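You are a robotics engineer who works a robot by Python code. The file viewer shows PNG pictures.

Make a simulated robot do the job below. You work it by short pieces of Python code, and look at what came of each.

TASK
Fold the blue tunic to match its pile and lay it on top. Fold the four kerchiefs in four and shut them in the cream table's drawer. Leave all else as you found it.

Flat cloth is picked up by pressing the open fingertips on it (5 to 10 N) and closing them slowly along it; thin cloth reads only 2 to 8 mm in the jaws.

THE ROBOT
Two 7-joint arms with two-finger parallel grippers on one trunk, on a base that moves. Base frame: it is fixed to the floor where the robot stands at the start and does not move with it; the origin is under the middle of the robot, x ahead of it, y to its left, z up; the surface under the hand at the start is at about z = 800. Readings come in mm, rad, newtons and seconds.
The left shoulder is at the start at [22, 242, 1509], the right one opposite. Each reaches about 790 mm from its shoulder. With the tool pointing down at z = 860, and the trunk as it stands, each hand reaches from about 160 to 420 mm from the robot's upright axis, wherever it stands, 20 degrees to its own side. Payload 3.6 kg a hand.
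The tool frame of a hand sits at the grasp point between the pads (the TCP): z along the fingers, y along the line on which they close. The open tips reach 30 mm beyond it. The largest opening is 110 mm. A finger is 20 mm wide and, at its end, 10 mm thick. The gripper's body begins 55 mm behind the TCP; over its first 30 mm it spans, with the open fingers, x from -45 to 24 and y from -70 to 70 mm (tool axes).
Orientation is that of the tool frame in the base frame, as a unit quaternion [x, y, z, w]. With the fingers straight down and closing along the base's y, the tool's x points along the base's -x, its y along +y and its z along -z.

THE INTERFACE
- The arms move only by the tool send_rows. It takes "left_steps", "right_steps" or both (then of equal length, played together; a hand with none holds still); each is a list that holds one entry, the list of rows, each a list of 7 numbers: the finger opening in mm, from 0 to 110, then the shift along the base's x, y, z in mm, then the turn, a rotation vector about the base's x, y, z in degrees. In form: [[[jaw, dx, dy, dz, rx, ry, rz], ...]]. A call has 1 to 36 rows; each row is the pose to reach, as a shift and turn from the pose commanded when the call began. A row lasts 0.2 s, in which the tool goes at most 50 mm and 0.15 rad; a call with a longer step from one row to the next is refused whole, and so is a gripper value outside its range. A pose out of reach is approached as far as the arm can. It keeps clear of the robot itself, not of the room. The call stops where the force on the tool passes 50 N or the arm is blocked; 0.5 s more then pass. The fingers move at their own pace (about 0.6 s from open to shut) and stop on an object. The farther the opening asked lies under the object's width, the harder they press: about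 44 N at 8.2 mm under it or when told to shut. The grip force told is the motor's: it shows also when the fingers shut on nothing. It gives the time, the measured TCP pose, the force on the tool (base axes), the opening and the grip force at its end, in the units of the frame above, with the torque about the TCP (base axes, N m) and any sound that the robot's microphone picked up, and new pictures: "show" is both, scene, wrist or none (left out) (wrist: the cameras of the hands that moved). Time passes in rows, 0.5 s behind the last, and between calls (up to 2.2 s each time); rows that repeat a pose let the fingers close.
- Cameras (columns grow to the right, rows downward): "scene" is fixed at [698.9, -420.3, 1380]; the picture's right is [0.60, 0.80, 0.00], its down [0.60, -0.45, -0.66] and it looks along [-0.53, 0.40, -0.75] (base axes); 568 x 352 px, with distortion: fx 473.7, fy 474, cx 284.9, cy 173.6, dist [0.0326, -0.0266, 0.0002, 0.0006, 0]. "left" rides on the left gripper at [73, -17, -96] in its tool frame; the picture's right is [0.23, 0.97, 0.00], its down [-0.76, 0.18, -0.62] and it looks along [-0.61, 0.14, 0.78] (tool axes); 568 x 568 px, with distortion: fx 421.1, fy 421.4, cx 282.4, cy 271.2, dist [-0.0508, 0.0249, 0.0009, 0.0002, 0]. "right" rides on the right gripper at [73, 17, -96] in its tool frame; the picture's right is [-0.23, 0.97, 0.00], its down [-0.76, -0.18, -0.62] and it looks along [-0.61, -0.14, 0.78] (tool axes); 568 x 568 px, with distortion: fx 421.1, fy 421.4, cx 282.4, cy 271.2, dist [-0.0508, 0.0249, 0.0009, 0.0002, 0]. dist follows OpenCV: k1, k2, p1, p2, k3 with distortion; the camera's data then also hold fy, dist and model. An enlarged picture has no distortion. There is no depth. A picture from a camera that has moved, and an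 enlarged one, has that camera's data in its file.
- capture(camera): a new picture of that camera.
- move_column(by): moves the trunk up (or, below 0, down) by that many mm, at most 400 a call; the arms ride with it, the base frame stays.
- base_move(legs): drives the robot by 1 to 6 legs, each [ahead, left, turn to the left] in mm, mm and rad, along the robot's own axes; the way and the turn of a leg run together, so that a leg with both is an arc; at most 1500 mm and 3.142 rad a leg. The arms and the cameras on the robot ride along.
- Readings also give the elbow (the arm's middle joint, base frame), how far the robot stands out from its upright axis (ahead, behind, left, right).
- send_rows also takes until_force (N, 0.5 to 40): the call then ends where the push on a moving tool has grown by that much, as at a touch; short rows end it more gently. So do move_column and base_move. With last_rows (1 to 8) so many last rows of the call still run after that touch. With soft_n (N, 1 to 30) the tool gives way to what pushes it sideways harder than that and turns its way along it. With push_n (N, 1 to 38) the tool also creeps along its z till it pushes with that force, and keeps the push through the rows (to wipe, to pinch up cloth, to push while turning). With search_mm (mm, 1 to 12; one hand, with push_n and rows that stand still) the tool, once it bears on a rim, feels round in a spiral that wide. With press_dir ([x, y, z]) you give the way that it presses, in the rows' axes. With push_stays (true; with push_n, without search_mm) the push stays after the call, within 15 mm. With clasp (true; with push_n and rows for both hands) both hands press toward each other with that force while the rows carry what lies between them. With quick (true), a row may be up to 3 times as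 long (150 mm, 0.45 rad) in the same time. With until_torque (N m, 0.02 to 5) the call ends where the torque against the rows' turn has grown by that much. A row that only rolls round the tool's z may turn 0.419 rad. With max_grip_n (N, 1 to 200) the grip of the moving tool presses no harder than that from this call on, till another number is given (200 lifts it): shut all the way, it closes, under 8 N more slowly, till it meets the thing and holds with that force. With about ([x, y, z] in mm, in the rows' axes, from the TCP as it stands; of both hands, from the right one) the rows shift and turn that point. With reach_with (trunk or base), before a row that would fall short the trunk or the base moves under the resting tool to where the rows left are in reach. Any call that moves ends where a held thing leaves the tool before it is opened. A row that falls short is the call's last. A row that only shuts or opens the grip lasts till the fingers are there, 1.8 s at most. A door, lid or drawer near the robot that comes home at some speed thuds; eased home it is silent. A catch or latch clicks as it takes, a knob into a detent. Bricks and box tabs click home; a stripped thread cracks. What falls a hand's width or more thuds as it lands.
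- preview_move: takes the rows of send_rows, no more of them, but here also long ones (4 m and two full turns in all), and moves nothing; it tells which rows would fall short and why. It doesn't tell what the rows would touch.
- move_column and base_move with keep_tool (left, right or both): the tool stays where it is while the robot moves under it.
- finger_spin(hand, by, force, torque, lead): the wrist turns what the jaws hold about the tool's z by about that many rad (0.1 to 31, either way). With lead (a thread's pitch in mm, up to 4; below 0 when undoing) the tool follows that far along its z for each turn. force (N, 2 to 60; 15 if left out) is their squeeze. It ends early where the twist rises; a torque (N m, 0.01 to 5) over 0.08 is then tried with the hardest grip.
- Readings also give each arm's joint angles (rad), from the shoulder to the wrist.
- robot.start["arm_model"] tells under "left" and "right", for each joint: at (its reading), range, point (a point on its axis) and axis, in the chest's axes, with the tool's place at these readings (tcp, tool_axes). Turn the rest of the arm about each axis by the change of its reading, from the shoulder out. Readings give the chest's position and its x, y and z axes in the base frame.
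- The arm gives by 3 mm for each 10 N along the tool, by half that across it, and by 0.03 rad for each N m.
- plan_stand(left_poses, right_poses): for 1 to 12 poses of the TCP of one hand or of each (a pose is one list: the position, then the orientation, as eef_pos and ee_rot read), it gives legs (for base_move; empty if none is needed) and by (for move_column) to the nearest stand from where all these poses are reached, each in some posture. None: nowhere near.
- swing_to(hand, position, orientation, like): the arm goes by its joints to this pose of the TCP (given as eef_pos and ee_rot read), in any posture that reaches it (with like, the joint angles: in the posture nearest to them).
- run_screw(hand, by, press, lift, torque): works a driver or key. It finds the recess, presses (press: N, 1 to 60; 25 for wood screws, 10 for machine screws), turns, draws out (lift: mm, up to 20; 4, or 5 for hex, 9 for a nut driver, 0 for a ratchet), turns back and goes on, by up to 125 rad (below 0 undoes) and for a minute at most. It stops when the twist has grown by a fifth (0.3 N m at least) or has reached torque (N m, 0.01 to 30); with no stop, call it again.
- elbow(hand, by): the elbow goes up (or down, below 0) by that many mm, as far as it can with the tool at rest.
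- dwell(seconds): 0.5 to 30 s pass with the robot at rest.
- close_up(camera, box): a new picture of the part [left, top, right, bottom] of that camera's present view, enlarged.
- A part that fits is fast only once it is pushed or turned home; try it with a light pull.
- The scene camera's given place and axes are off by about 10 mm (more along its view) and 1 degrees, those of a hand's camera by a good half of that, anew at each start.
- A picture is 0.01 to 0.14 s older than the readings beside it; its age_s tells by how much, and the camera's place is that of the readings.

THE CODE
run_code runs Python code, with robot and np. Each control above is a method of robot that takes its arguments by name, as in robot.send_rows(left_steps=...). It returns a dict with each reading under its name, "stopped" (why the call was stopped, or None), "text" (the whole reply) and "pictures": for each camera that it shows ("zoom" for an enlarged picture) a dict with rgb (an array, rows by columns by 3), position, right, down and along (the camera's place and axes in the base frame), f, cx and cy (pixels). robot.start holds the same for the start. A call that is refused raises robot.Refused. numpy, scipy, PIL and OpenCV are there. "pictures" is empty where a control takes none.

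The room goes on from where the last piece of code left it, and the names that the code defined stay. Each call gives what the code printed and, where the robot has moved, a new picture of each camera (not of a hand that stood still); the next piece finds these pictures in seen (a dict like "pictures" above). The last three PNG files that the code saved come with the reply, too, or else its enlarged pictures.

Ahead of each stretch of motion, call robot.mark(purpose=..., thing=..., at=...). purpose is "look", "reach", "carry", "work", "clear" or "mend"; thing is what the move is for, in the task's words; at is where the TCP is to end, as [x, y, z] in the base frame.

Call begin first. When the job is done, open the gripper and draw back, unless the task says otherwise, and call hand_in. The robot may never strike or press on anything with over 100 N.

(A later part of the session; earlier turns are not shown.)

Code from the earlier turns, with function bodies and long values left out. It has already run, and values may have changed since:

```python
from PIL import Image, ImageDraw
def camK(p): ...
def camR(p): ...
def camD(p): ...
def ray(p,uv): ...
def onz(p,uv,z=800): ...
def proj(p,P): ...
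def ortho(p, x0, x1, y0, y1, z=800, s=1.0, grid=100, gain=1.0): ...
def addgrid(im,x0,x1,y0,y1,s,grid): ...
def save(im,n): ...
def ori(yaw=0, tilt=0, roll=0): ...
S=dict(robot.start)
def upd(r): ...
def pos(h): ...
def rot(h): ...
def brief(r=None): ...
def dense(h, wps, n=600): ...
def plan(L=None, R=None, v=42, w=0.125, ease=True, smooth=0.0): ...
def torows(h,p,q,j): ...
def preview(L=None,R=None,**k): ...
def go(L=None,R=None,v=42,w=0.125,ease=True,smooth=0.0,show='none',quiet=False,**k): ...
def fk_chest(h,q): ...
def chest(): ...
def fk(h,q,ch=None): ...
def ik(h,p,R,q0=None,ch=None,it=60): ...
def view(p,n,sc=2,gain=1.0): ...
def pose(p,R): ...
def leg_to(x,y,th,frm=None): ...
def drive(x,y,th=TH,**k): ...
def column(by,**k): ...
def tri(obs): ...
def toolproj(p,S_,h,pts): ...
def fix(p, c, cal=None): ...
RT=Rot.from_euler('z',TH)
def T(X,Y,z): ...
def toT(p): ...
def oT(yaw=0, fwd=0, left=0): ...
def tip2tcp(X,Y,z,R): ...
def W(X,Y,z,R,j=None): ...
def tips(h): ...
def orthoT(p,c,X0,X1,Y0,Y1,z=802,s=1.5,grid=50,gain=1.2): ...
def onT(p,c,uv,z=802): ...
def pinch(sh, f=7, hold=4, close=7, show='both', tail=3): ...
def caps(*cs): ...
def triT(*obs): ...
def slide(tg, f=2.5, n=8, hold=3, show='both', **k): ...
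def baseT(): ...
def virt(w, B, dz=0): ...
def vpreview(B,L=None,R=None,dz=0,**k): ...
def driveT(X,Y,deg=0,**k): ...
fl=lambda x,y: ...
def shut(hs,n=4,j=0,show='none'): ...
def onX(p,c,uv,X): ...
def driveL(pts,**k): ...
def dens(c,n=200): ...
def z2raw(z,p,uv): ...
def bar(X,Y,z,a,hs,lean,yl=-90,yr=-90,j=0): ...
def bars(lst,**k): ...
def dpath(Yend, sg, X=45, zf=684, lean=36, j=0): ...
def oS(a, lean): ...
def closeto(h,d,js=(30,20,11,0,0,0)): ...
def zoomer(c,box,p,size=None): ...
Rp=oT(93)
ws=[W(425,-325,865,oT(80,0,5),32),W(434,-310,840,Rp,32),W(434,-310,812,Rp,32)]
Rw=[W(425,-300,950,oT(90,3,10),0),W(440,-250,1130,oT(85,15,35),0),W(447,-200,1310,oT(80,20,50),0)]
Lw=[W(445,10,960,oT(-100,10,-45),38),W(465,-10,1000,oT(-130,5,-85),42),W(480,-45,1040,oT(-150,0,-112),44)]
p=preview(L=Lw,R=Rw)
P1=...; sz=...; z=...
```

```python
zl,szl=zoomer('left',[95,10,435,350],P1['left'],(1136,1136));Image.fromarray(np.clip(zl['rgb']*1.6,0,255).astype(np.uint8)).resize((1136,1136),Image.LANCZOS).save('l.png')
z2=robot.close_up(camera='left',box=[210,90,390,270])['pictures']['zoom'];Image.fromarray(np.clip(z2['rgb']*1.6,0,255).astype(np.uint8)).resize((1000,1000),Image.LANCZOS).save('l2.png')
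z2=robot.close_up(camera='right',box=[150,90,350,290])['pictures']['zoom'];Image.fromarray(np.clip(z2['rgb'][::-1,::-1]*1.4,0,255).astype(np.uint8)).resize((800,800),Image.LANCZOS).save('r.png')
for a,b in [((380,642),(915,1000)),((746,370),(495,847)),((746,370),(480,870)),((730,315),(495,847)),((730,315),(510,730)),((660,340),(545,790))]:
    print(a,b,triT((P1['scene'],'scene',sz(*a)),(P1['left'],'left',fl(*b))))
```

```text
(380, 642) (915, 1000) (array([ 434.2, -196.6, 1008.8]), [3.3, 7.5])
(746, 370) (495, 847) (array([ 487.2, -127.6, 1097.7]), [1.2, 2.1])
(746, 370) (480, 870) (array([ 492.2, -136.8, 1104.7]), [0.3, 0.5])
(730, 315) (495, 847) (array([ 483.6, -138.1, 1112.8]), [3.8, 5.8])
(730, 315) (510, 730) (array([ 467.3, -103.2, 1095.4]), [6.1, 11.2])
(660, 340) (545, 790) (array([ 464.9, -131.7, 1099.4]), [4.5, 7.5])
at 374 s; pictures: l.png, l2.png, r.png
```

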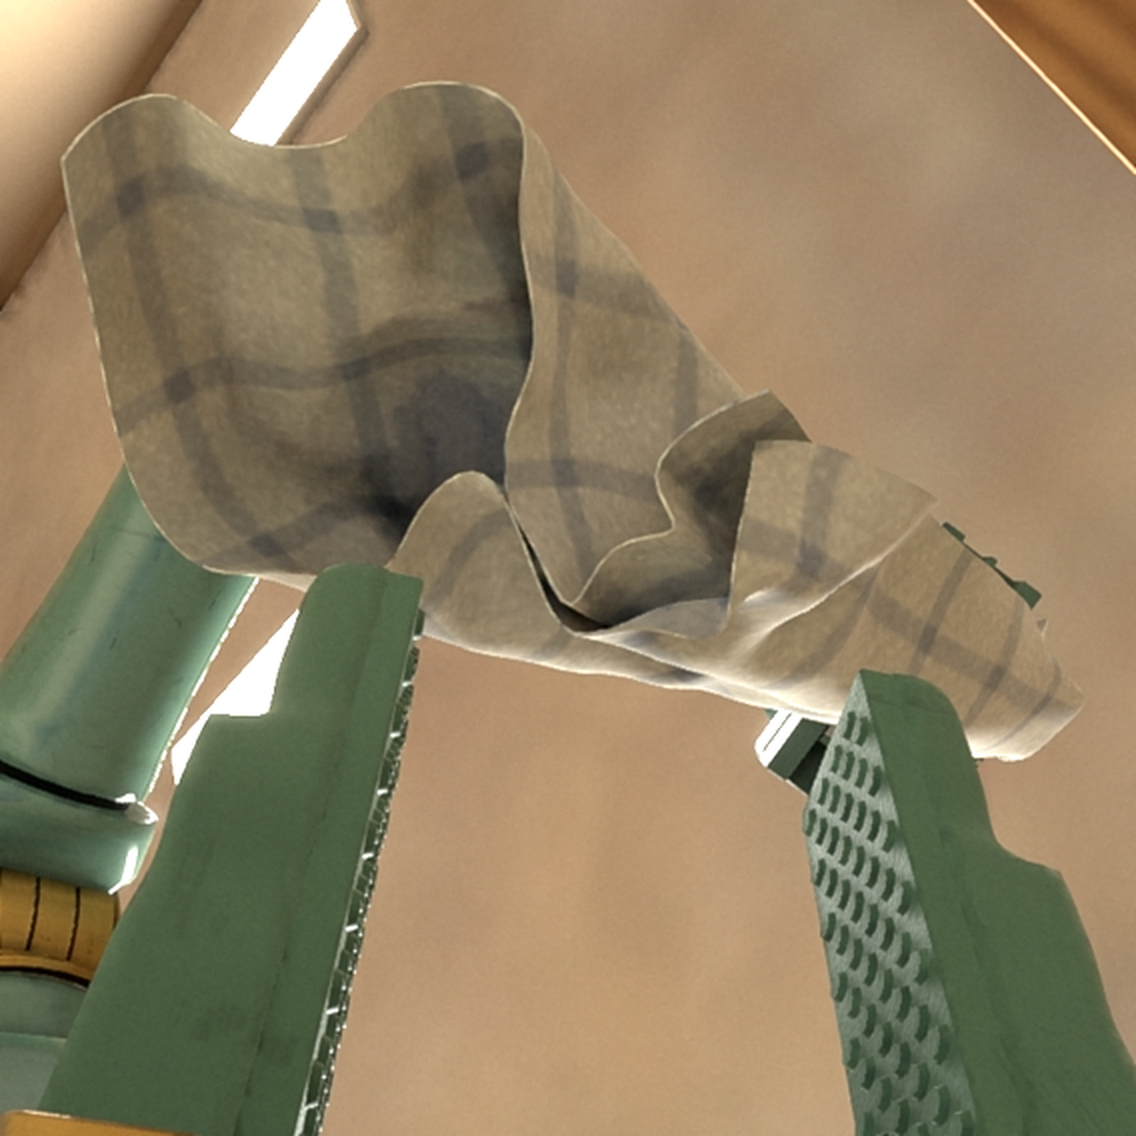

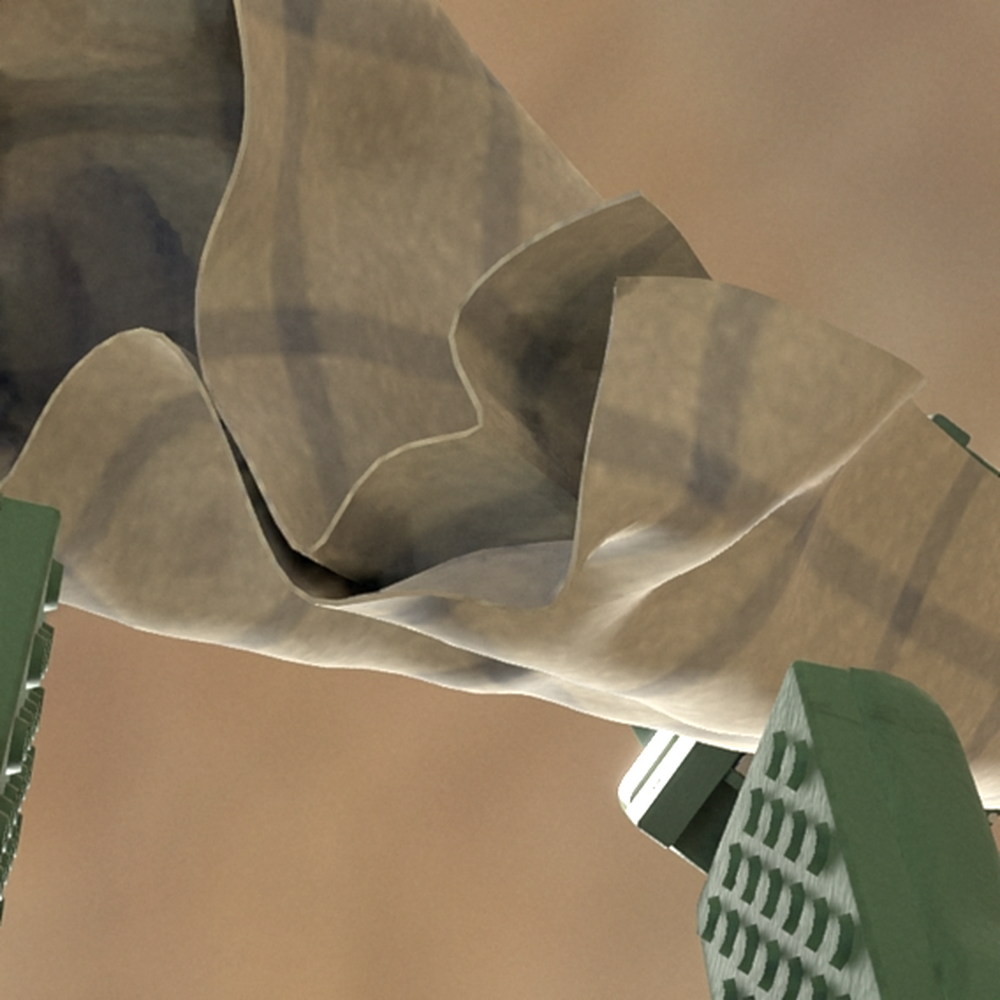

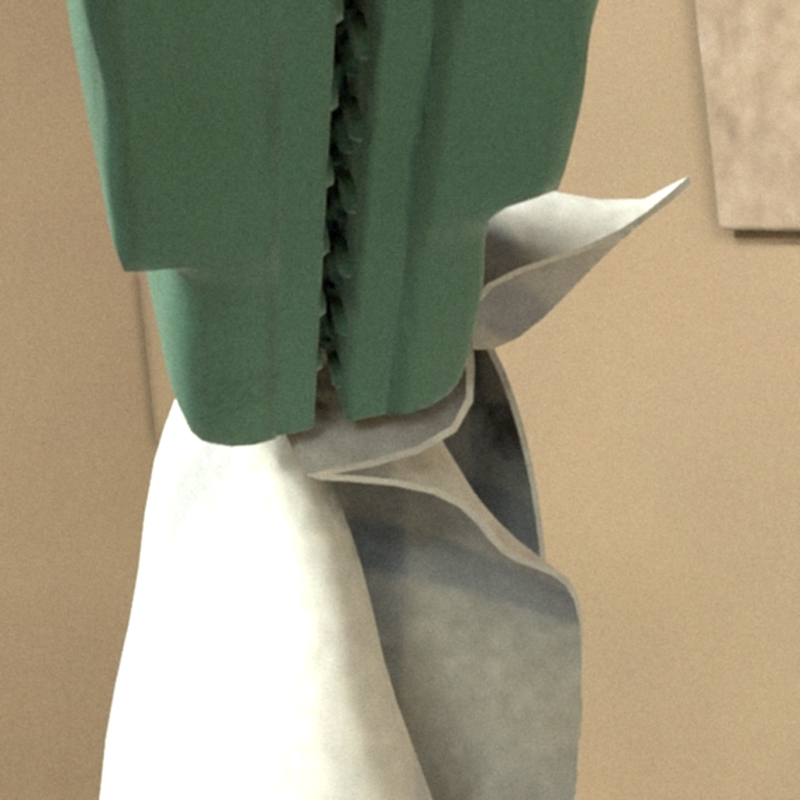

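```python
cs=dens(np.array([(778,0),(772,70),(768,130),(795,172),(814,205),(808,235),(790,262),(760,295),(730,316)],float),120)
cs2=dens(np.array([(700,0),(700,100),(706,200),(712,280),(730,325),(746,370),(700,360),(660,342)],float),120)
for nm,b in [('Qout',(757,441)),('kink',(935,495)),('e1',(830,450)),('low1',(742,520)),('low2',(728,615)),('Qin',(770,392)),('in1',(660,465))]:
    for c in (cs,cs2):
        res=[triT((P1['scene'],'scene',sz(*a)),(P1['left'],'left',szl(*b))) for a in c]
        e=np.array([sum(x[1]) for x in res]);i=e.argmin();print(nm,c[i].round(),res[i])
z,szz=zoomer('scene',[360,0,470,110],P1['scene']);Image.fromarray(np.clip(z['rgb']*1.6,0,255).astype(np.uint8)).resize((1136,704),Image.LANCZOS).save('z.png')
```

```text
Qout [730. 316.] (array([ 485.5, -141.7, 1114.8]), [4.5, 6.8])
Qout [744. 363.] (array([ 488.5, -132.8, 1101.9]), [0.1, 0.2])
kink [807. 236.] (array([ 499.6, -138.8, 1147.5]), [0.0, 0.0])
kink [701. 114.] (array([ 492.1, -178.3, 1190.3]), [0.1, 0.1])
e1 [742. 307.] (array([ 492.1, -145.7, 1127.1]), [0.2, 0.3])
e1 [716. 290.] (array([ 490. , -155. , 1135.6]), [0.0, 0.0])
low1 [730. 316.] (array([ 478. , -126.6, 1107. ]), [0.2, 0.4])
low1 [726. 315.] (array([ 477.7, -127.8, 1107.8]), [0.0, 0.0])
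low2 [760. 295.] (array([ 471.6, -103.9, 1098.7]), [0.1, 0.2])
low2 [710. 255.] (array([ 464.7, -120.2, 1115. ]), [0.0, 0.1])
Qin [730. 316.] (array([ 490.9, -151.9, 1120.4]), [7.3, 10.4])
Qin [664. 344.] (array([ 488.2, -168.4, 1126.2]), [0.1, 0.1])
in1 [730. 316.] (array([ 475.4, -126.9, 1096.7]), [8.9, 15.4])
in1 [664. 344.] (array([ 471.4, -143.5, 1101.6]), [1.9, 3.0])
at 374 s; pictures: z.png
```

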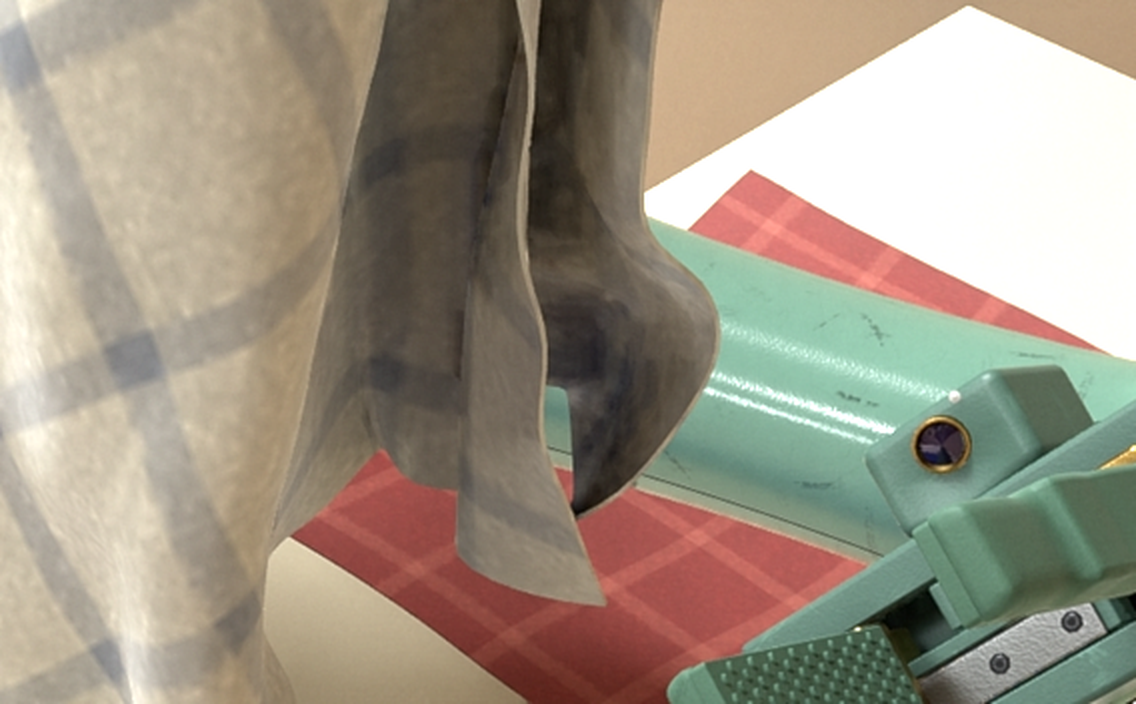

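```python
Rw=[W(447,-205,1300,oT(135,15,48),0),W(447,-210,1290,oT(190,10,45),0)]
Lw=[W(470,-38,1060,oT(-125,0,-102),42),W(460,-32,1085,oT(-100,0,-92),40)]
p=preview(L=Lw,R=Rw)
if 'every row' in p['text']:
    robot.mark(purpose='mend',thing='second corner of the white kerchief',at=[float(x) for x in Lw[-1][0]])
    r=go(L=Lw,R=Rw,v=40,w=.14)
    P1=caps();view(P1['left'],'l.png',2,1.3)
    z,sz=zoomer('scene',[230,0,520,180],P1['scene'],(1136,704));Image.fromarray(z['rgb']).resize((1136,704)).save('z.png')
```

```text
17 rows: every row is in reach
t 377.0 stopped: None
  left [458.8, 25.5, 1083.6] zxy [-86.4  10.2 -92.1] open 40.0 F [1.0, -0.6, 0.0] q [0.675, 0.335, -0.119, 1.513, 2.498, -1.77, -0.747]
  right [455.4, -204.4, 1310.9] zxy [-162.9  -42.4   19.1] open 1.2 F [-0.7, -0.6, 0.0] q [1.555, 0.358, -0.456, 1.597, 2.438, -2.339, -1.199]
  base [-44.6, -142.9, 0.063] chest [0.2, -138.6, 1213.9] col [-326.0, 437.0]
  | left joints allow a turn about the tool's z of: [2.967, -4.189]
  | right joints allow a turn about the tool's z of: [5.061, -2.094]
at 378 s; pictures: scene, right, left, l.png, z.png
```

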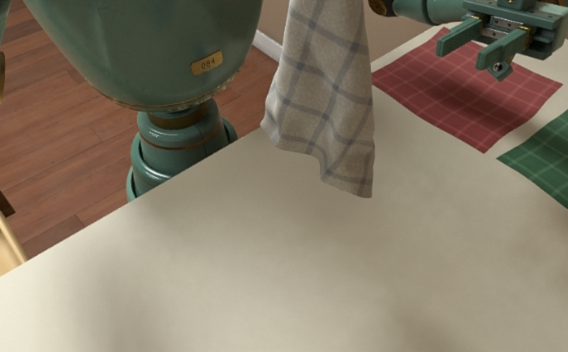

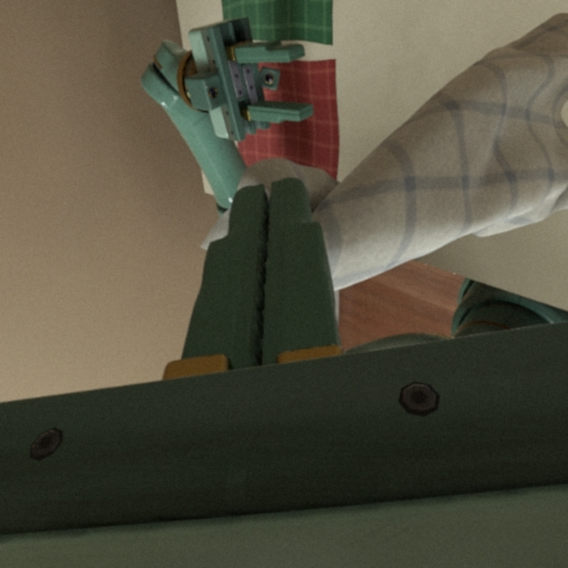

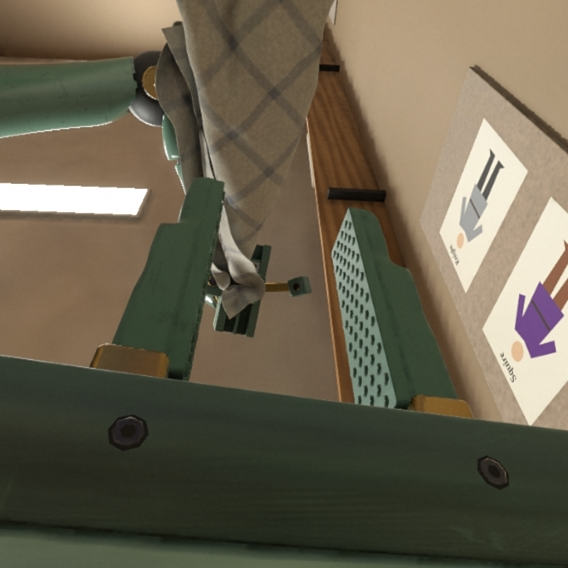

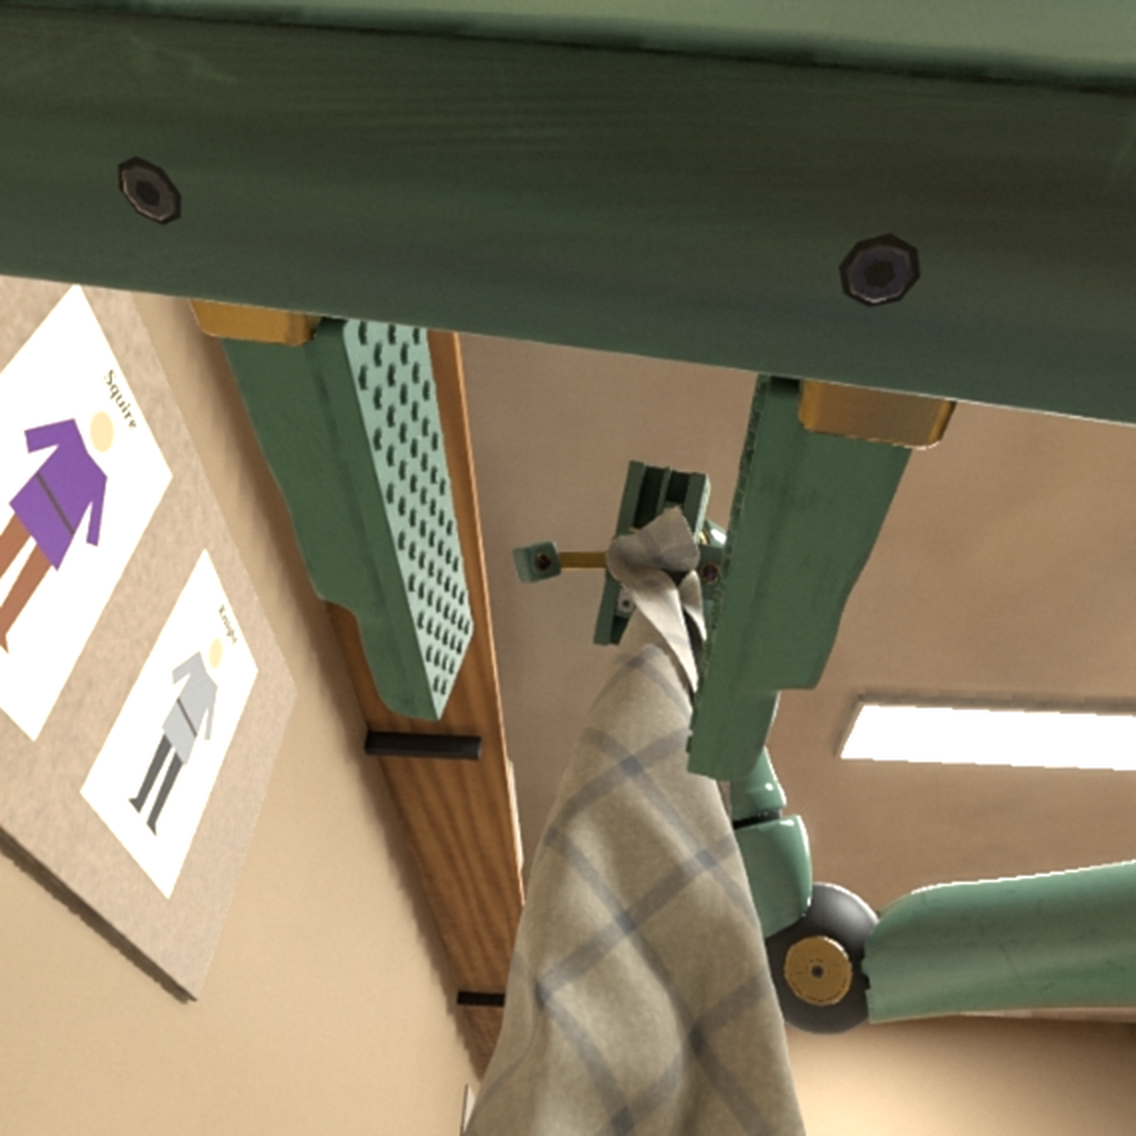

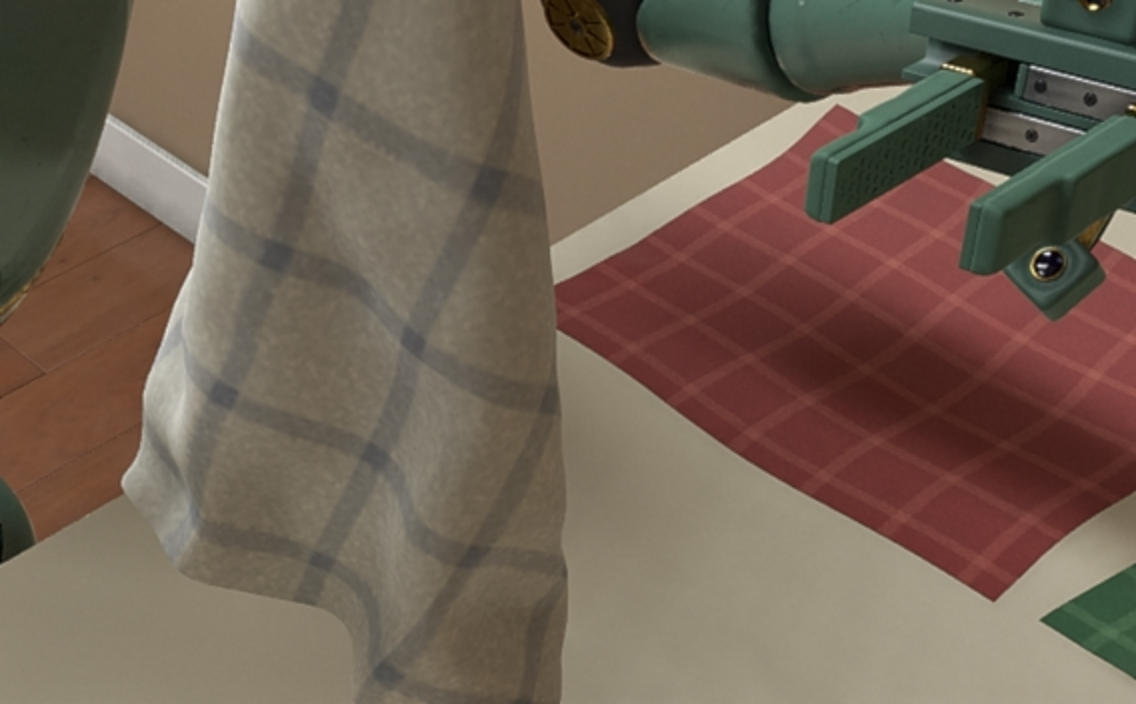

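```python
P1=caps();view(P1['left'],'l.png',1,1.3);view(P1['right'],'r.png',1,1.3)
Image.fromarray(P1['scene']['rgb']).resize((1136,704),Image.LANCZOS).save('s.png')
```

```text
at 380 s; pictures: l.png, r.png, s.png
```

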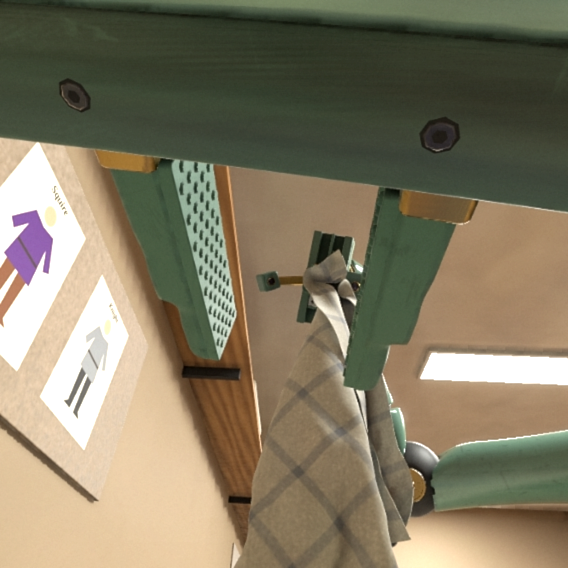

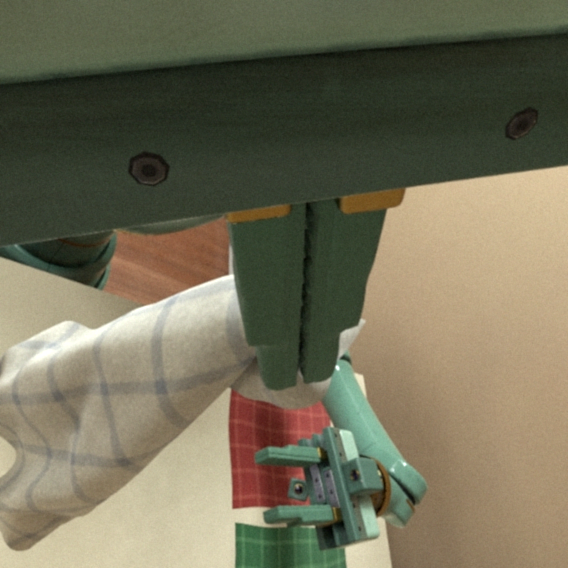

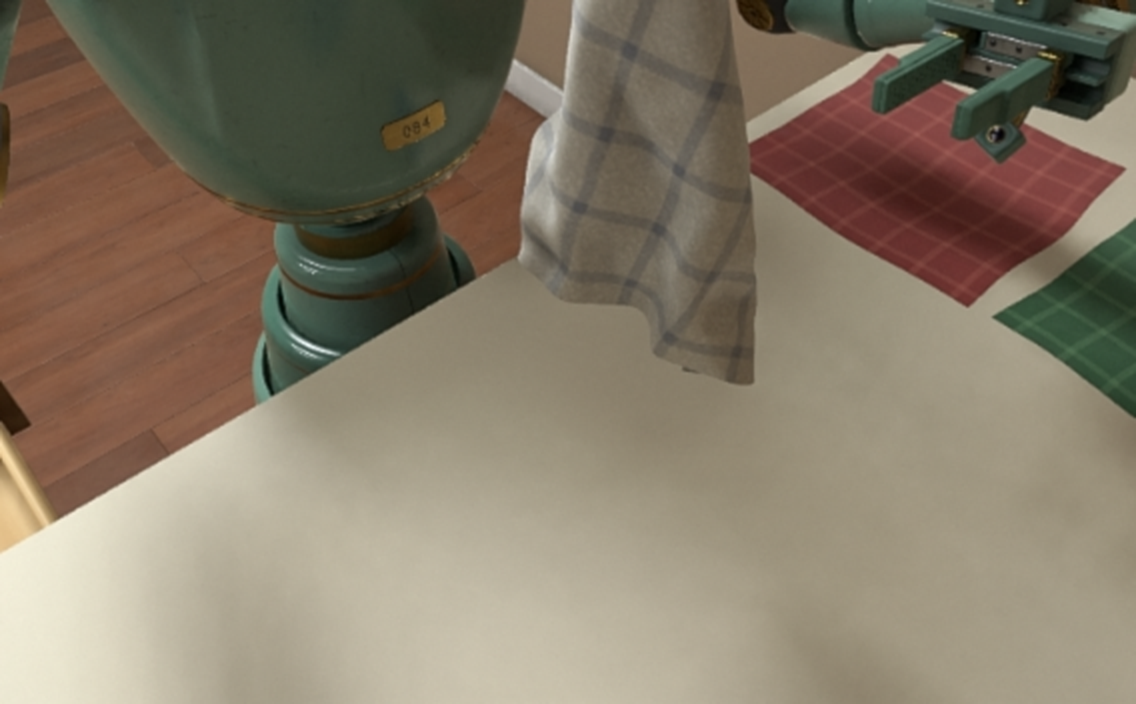

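```python
Rw=[W(447,-210,1290,oT(148,10,45),0)]
Lw=[W(440,-55,1075,oT(-95,0,-76),36)]
r=go(L=Lw,R=Rw,v=30,w=.09,quiet=True)
```

```text
at 383 s; pictures: scene, right, left
```

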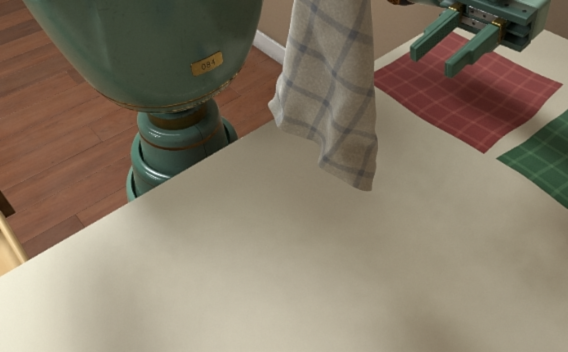

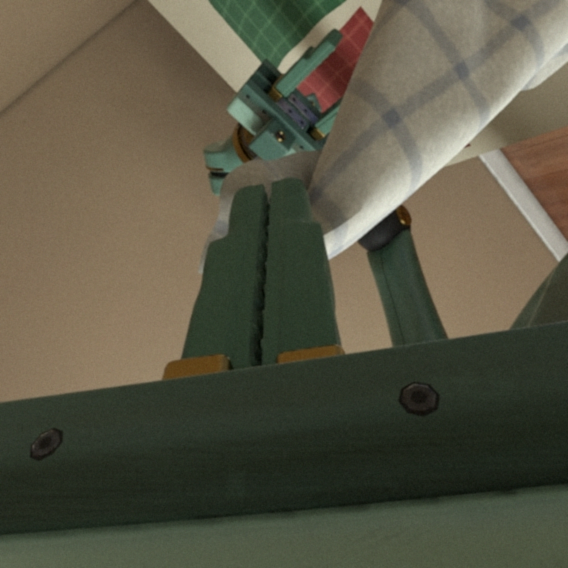

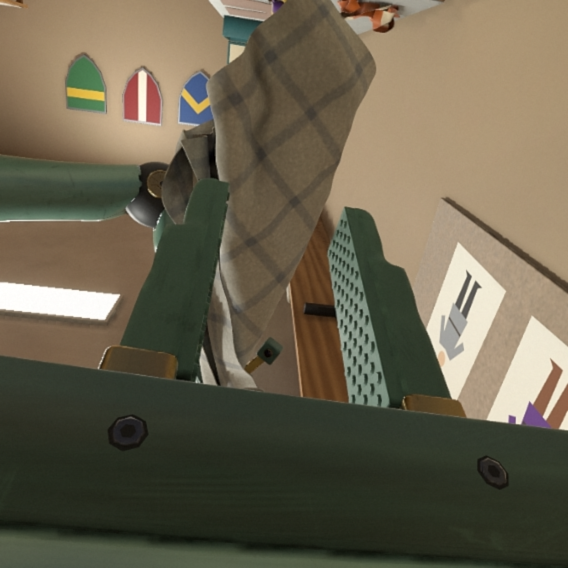

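```python
P1=caps();view(P1['left'],'l.png',2,1.4)
z,sz=zoomer('scene',[230,0,520,180],P1['scene'],(1136,704));Image.fromarray(z['rgb']).resize((1136,704)).save('z.png')
```

```text
at 383 s; pictures: l.png, z.png
```

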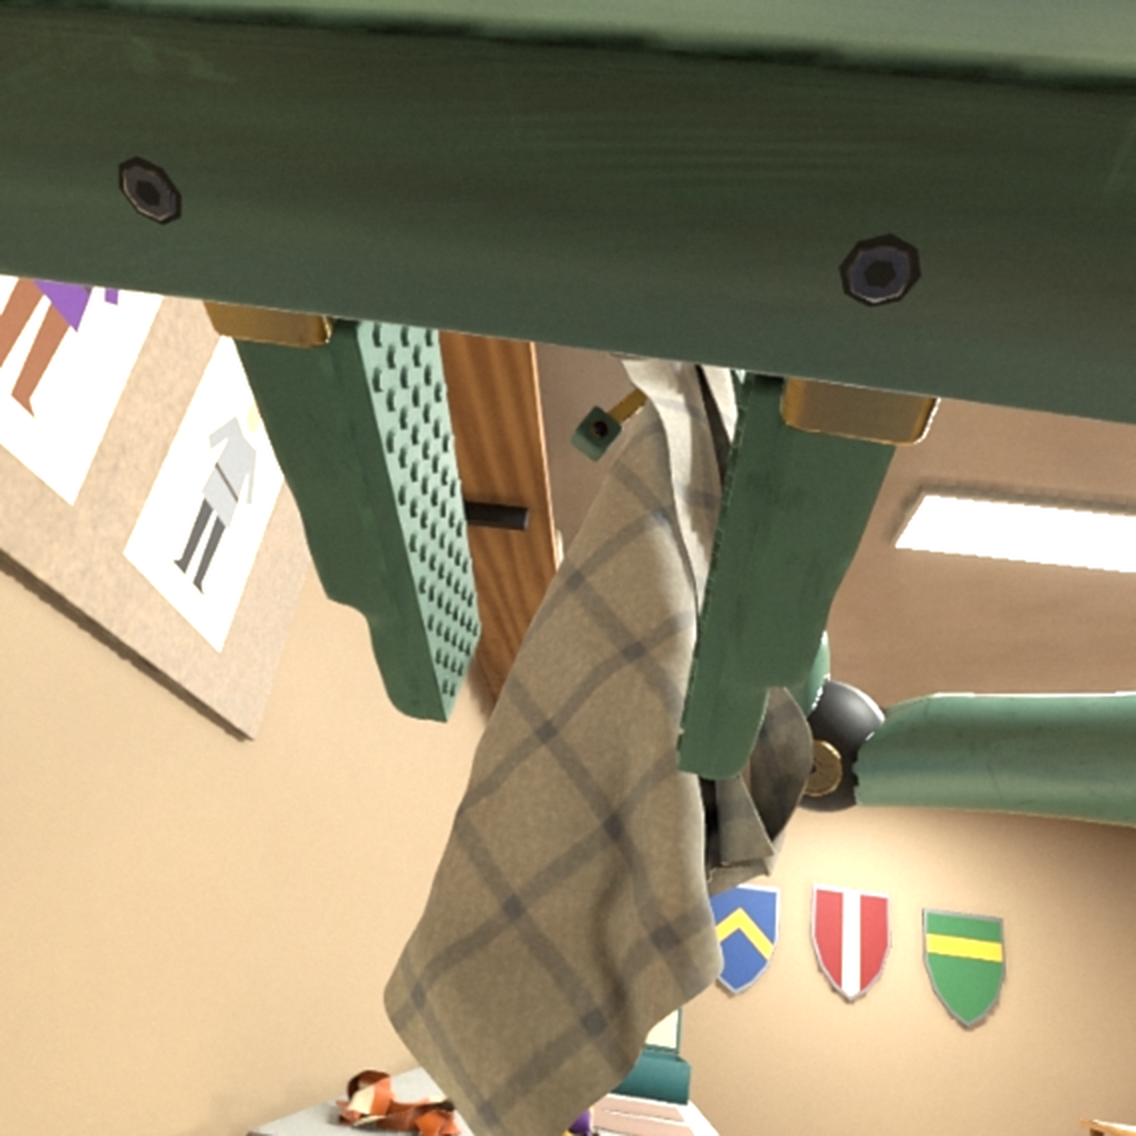

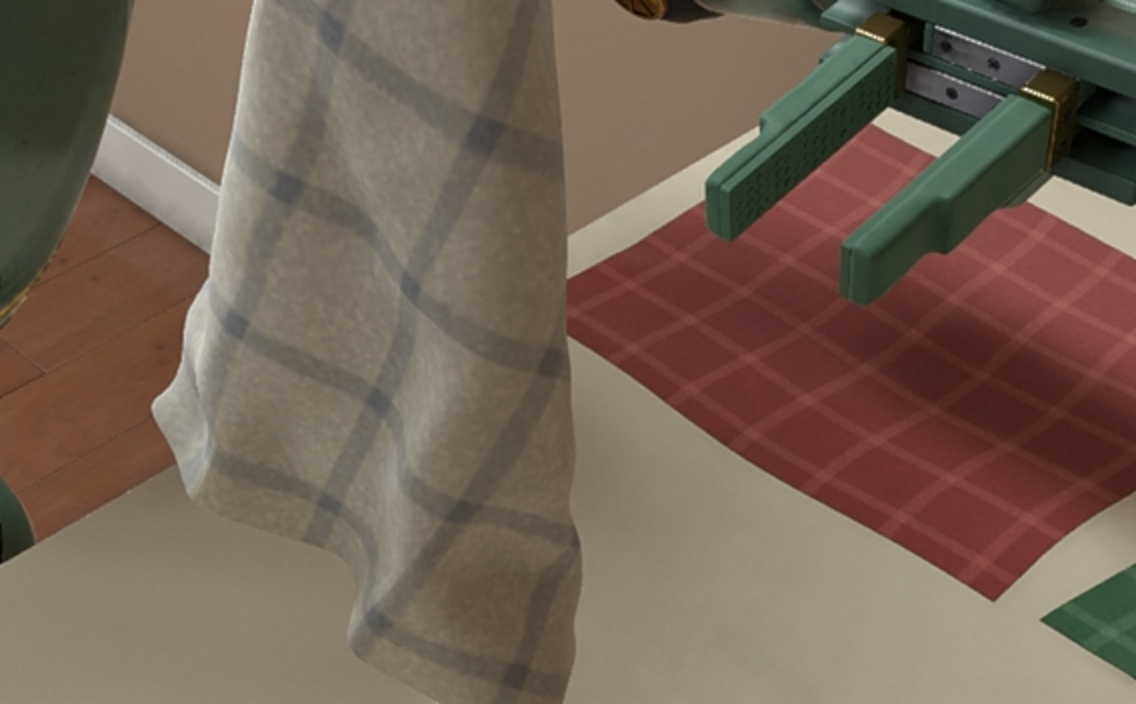

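```python
def rayT(p,c,uv):
    q=fix(p,c);return toT(q['position']),RT.inv().apply(ray(q,np.array(uv,float))[0])
for nm,b in [('Qout',(770,842)),('bulge',(808,750)),('Qin',(772,873)),('cone',(712,900))]:
    o,d=rayT(P1['left'],'left',fl(*b))
    print(nm,[((o+d*((Y-o[1])/d[1])).round(0).tolist(),round(float(np.linalg.norm(o+d*((Y-o[1])/d[1])-tips('right'))))) for Y in(-150,-180,-210,-240)])
Pprev=P1
zl,szl=zoomer('left',[120,80,280,240],P1['left'],(900,900));Image.fromarray(np.clip(zl['rgb'][::-1,::-1]*1.7,0,255).astype(np.uint8)).resize((900,900),Image.LANCZOS).save('l.png')
view(P1['right'],'r.png',1,1.2)
```

```text
Qout [([391.0, -150.0, 1071.0], 234), ([385.0, -180.0, 1076.0], 225), ([380.0, -210.0, 1081.0], 219), ([375.0, -240.0, 1086.0], 218)]
bulge [([381.0, -150.0, 1098.0], 212), ([375.0, -180.0, 1106.0], 200), ([369.0, -210.0, 1115.0], 192), ([362.0, -240.0, 1123.0], 190)]
Qin [([390.0, -150.0, 1063.0], 242), ([384.0, -180.0, 1067.0], 233), ([379.0, -210.0, 1071.0], 229), ([374.0, -240.0, 1075.0], 229)]
cone [([405.0, -150.0, 1054.0], 247), ([402.0, -180.0, 1057.0], 239), ([398.0, -210.0, 1060.0], 235), ([395.0, -240.0, 1063.0], 235)]
at 383 s; pictures: l.png, r.png
```

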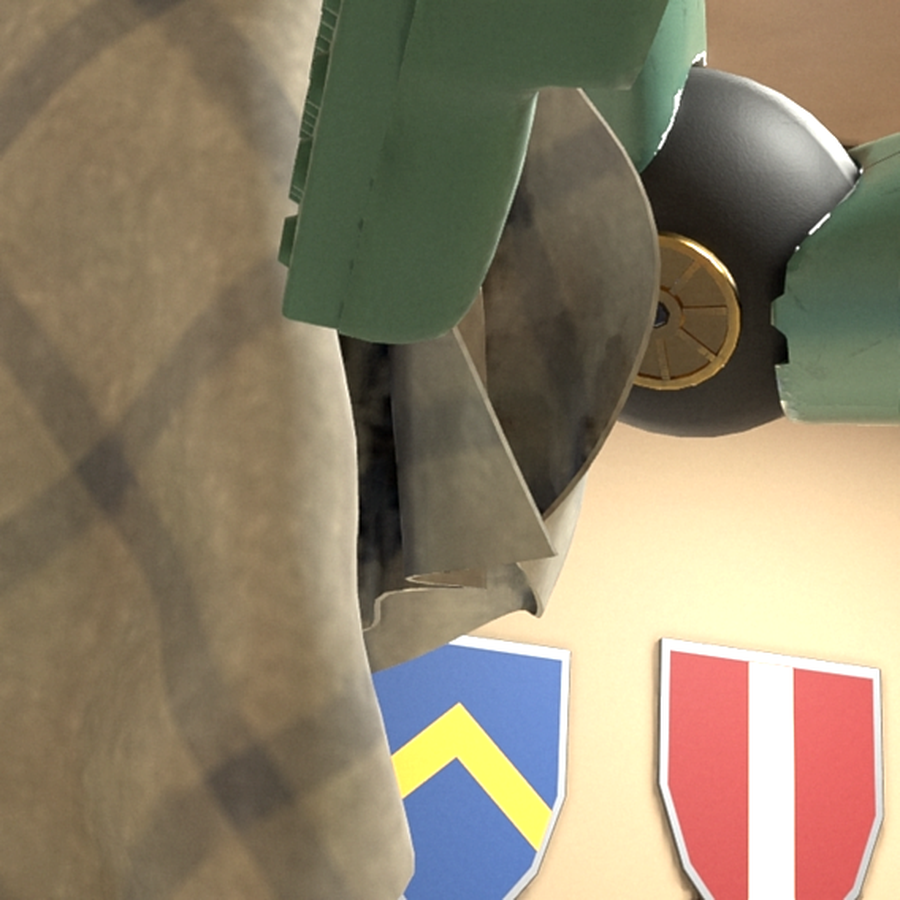

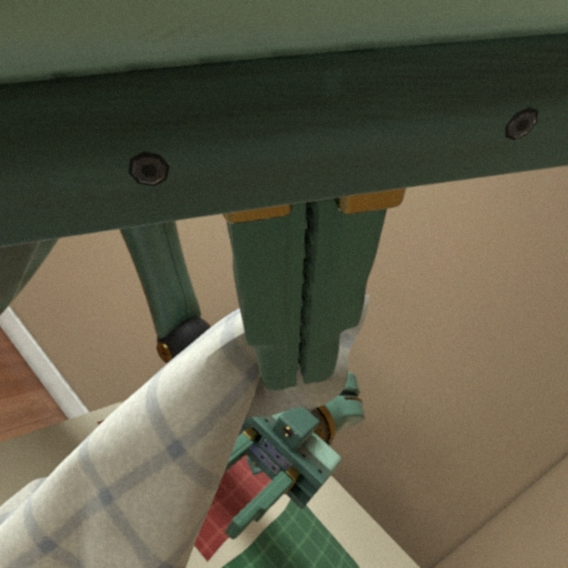

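```python
Rg=oT(-92,8,-84)
Lw=[W(358,-140,1106,Rg,30)]
p=preview(L=Lw)
if 'every row' in p['text']:
    r=go(L=Lw,v=30,quiet=True)
    P1=caps();view(P1['left'],'l.png',2,1.4)
```

```text
4 rows: every row is in reach
at 384 s; pictures: scene, left, l.png
```

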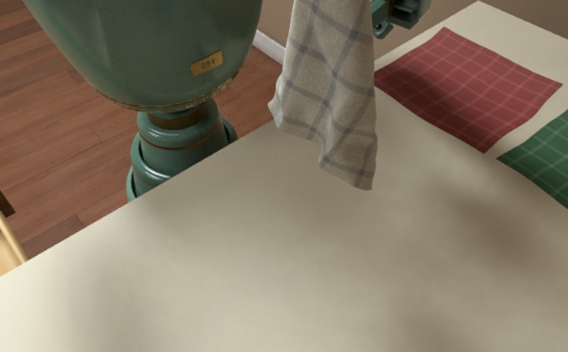

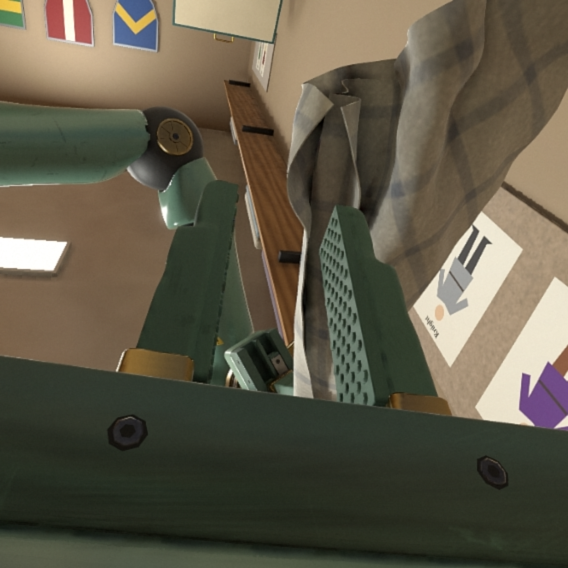

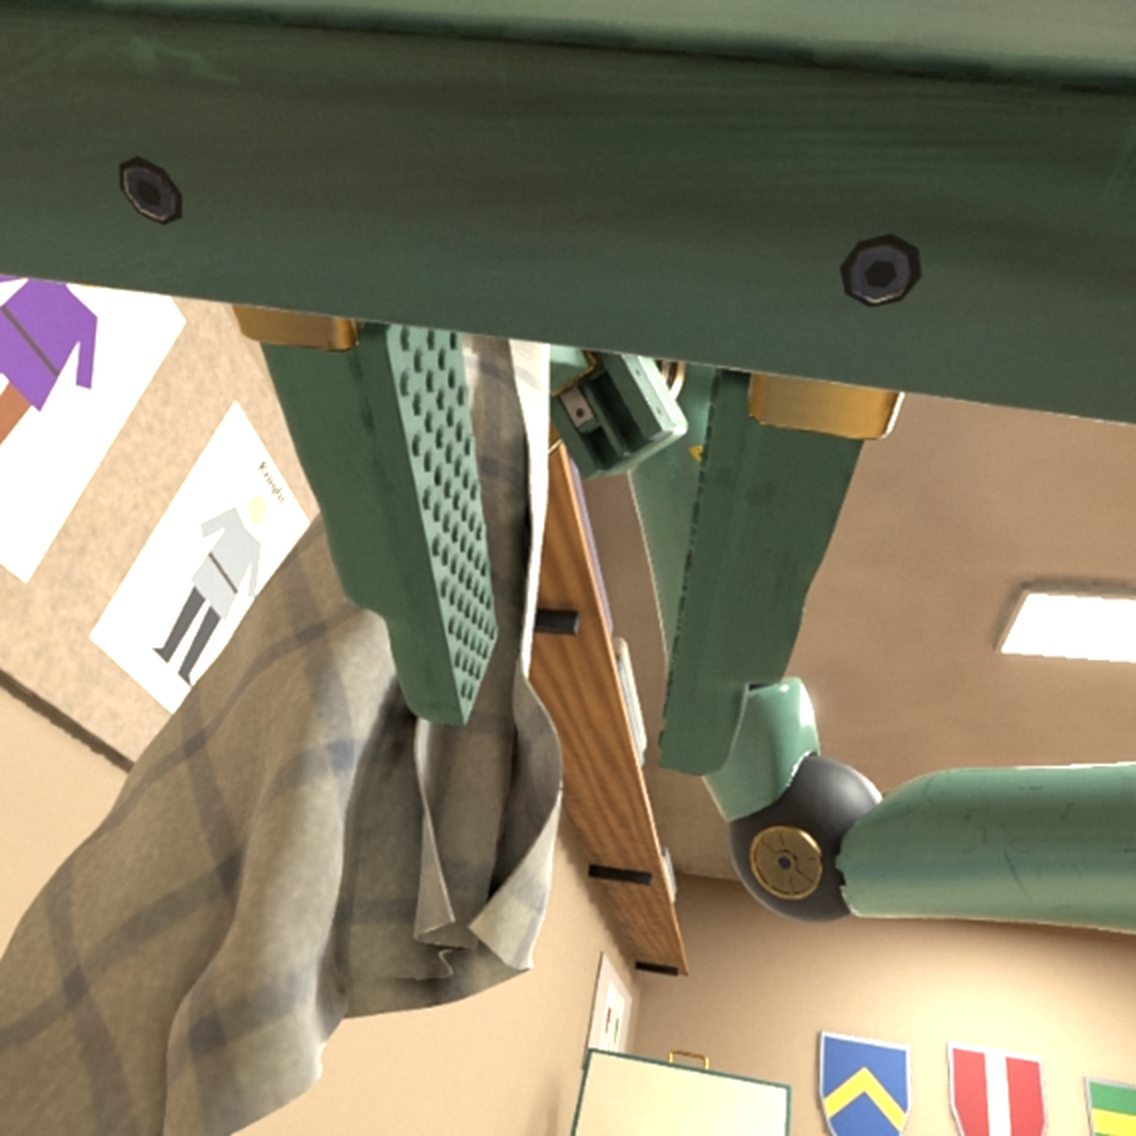

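```python
print('Qin',triT((Pprev['left'],'left',fl(772,873)),(P1['left'],'left',fl(455,921))))
def match(Pa,ca,Pb,cb,c='left'):
    db=dens(np.array(cb,float),150)
    for a in ca:
        res=[triT((Pa,c,fl(*a)),(Pb,c,fl(*b))) for b in db];e=np.array([sum(x[1]) for x in res]);i=e.argmin();print(a,db[i].round(),res[i])
match(Pprev['left'],[(783,690),(800,715),(810,750),(803,790),(785,825),(770,842)],P1['left'],[(525,600),(520,665),(545,705),(560,750),(560,795),(545,830),(515,870),(468,927)])
print();match(Pprev['left'],[(738,778),(755,825)],P1['left'],[(418,722),(416,760),(425,810),(440,870),(455,921)])
```

```text
Qin (array([ 383.8, -181.8, 1071.4]), [6.4, 10.2])
(783, 690) [545. 706.] (array([ 380. , -198.8, 1131.6]), [0.1, 0.1])
(800, 715) [555. 736.] (array([ 374.7, -194.6, 1122. ]), [0.1, 0.1])
(810, 750) [560. 785.] (array([ 371.2, -194.2, 1110.2]), [0.0, 0.0])
(803, 790) [537. 840.] (array([ 373.4, -192.7, 1096.3]), [0.1, 0.2])
(785, 825) [498. 891.] (array([ 379.2, -190.8, 1084. ]), [0.1, 0.2])
(770, 842) [476. 918.] (array([ 383.2, -193. , 1078.5]), [0.0, 0.0])

(738, 778) [427. 818.] (array([ 395.8, -182.7, 1095.2]), [0.1, 0.1])
(755, 825) [445. 888.] (array([ 389.2, -186.6, 1082.1]), [0.1, 0.1])
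at 384 s; pictures: none, as the robot has not moved
```

```python
Lw=[W(365,-178,1106,Rg,24),W(370,-217,1103,Rg,24)]
r=go(L=Lw,v=22,quiet=True)
P1=caps('left');view(P1['left'],'l.png',2,1.4)
```

```text
at 386 s; pictures: scene, left, l.png
```

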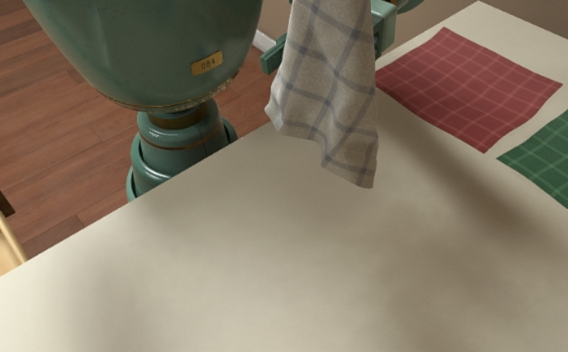

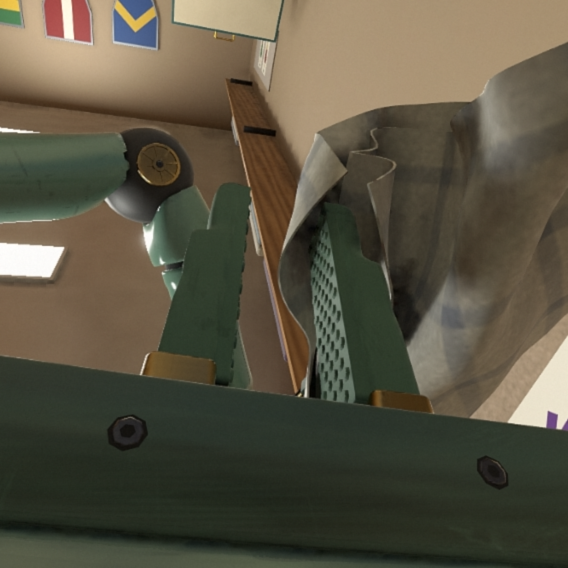

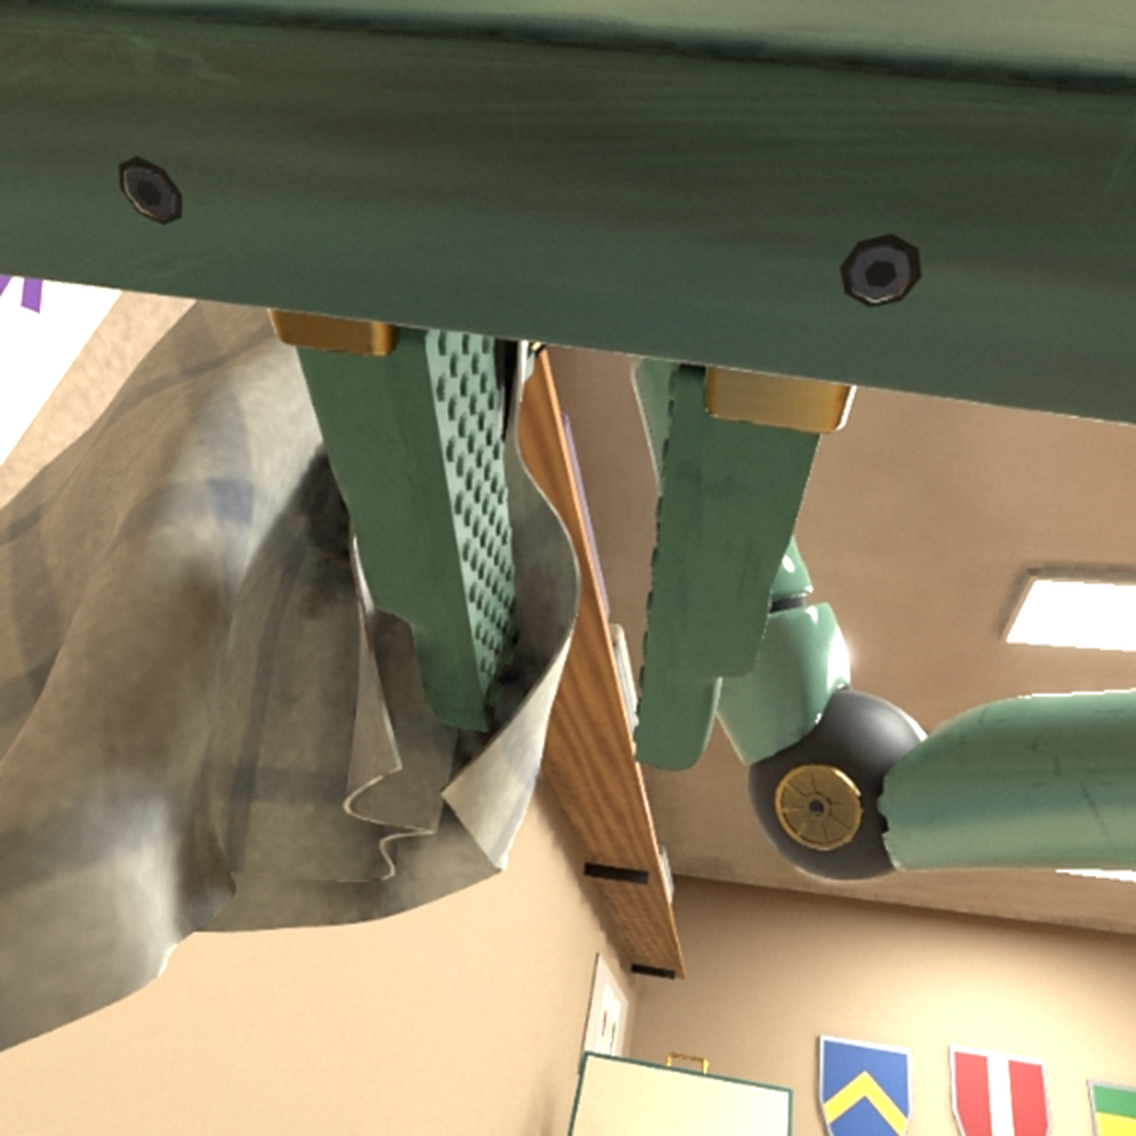

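```python
closeto('left',[1,0,0],js=(14,0,0,0))
D=np.linalg.norm(tips('left')-tips('right'));print(D)
if S['left_opening']>1:
    Lw=[W(355,-115,1110,oT(-92,6,-50),0),W(335,-10,1120,oT(-90,5,-20),0)]
    Rw=[W(400,-250,1240,oT(120,8,32),0),W(335,-208,1120,oT(90,5,15),0)]
    p=preview(L=Lw,R=Rw)
    if 'every row' in p['text']:
        robot.mark(purpose='mend',thing='white kerchief',at=[float(x) for x in Lw[-1][0]])
        r=go(L=Lw,R=Rw,v=36,smooth=1.5)
        P1=caps();Image.fromarray(P1['scene']['rgb']).resize((1136,704),Image.LANCZOS).save('s.png')
```

```text
1.7 43.8 [0.9, -0.3, 0.3] [ 370.9 -217.5 1102.7]
202.20195350193828
11 rows: every row is in reach
t 389.8 stopped: None
  left [331.9, 21.2, 1148.4] zxy [-84.8   4.7 -20.1] open 1.7 F [0.2, -0.2, 0.1] q [1.487, 0.77, -0.892, 2.187, 2.477, -2.15, 0.593]
  right [345.2, -195.5, 1148.7] zxy [ 91.7  -4.4 -14.6] open 1.2 F [-0.5, -0.4, 0.1] q [1.763, 0.613, -1.218, 2.108, 2.398, -1.977, 0.634]
  base [-44.6, -143.0, 0.063] chest [0.1, -138.5, 1213.1] col [-326.0, 437.0]
  | left joints allow a turn about the tool's z of: [4.014, -3.491]
  | right joints allow a turn about the tool's z of: [3.491, -4.189]
at 390 s; pictures: scene, right, left, s.png
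```

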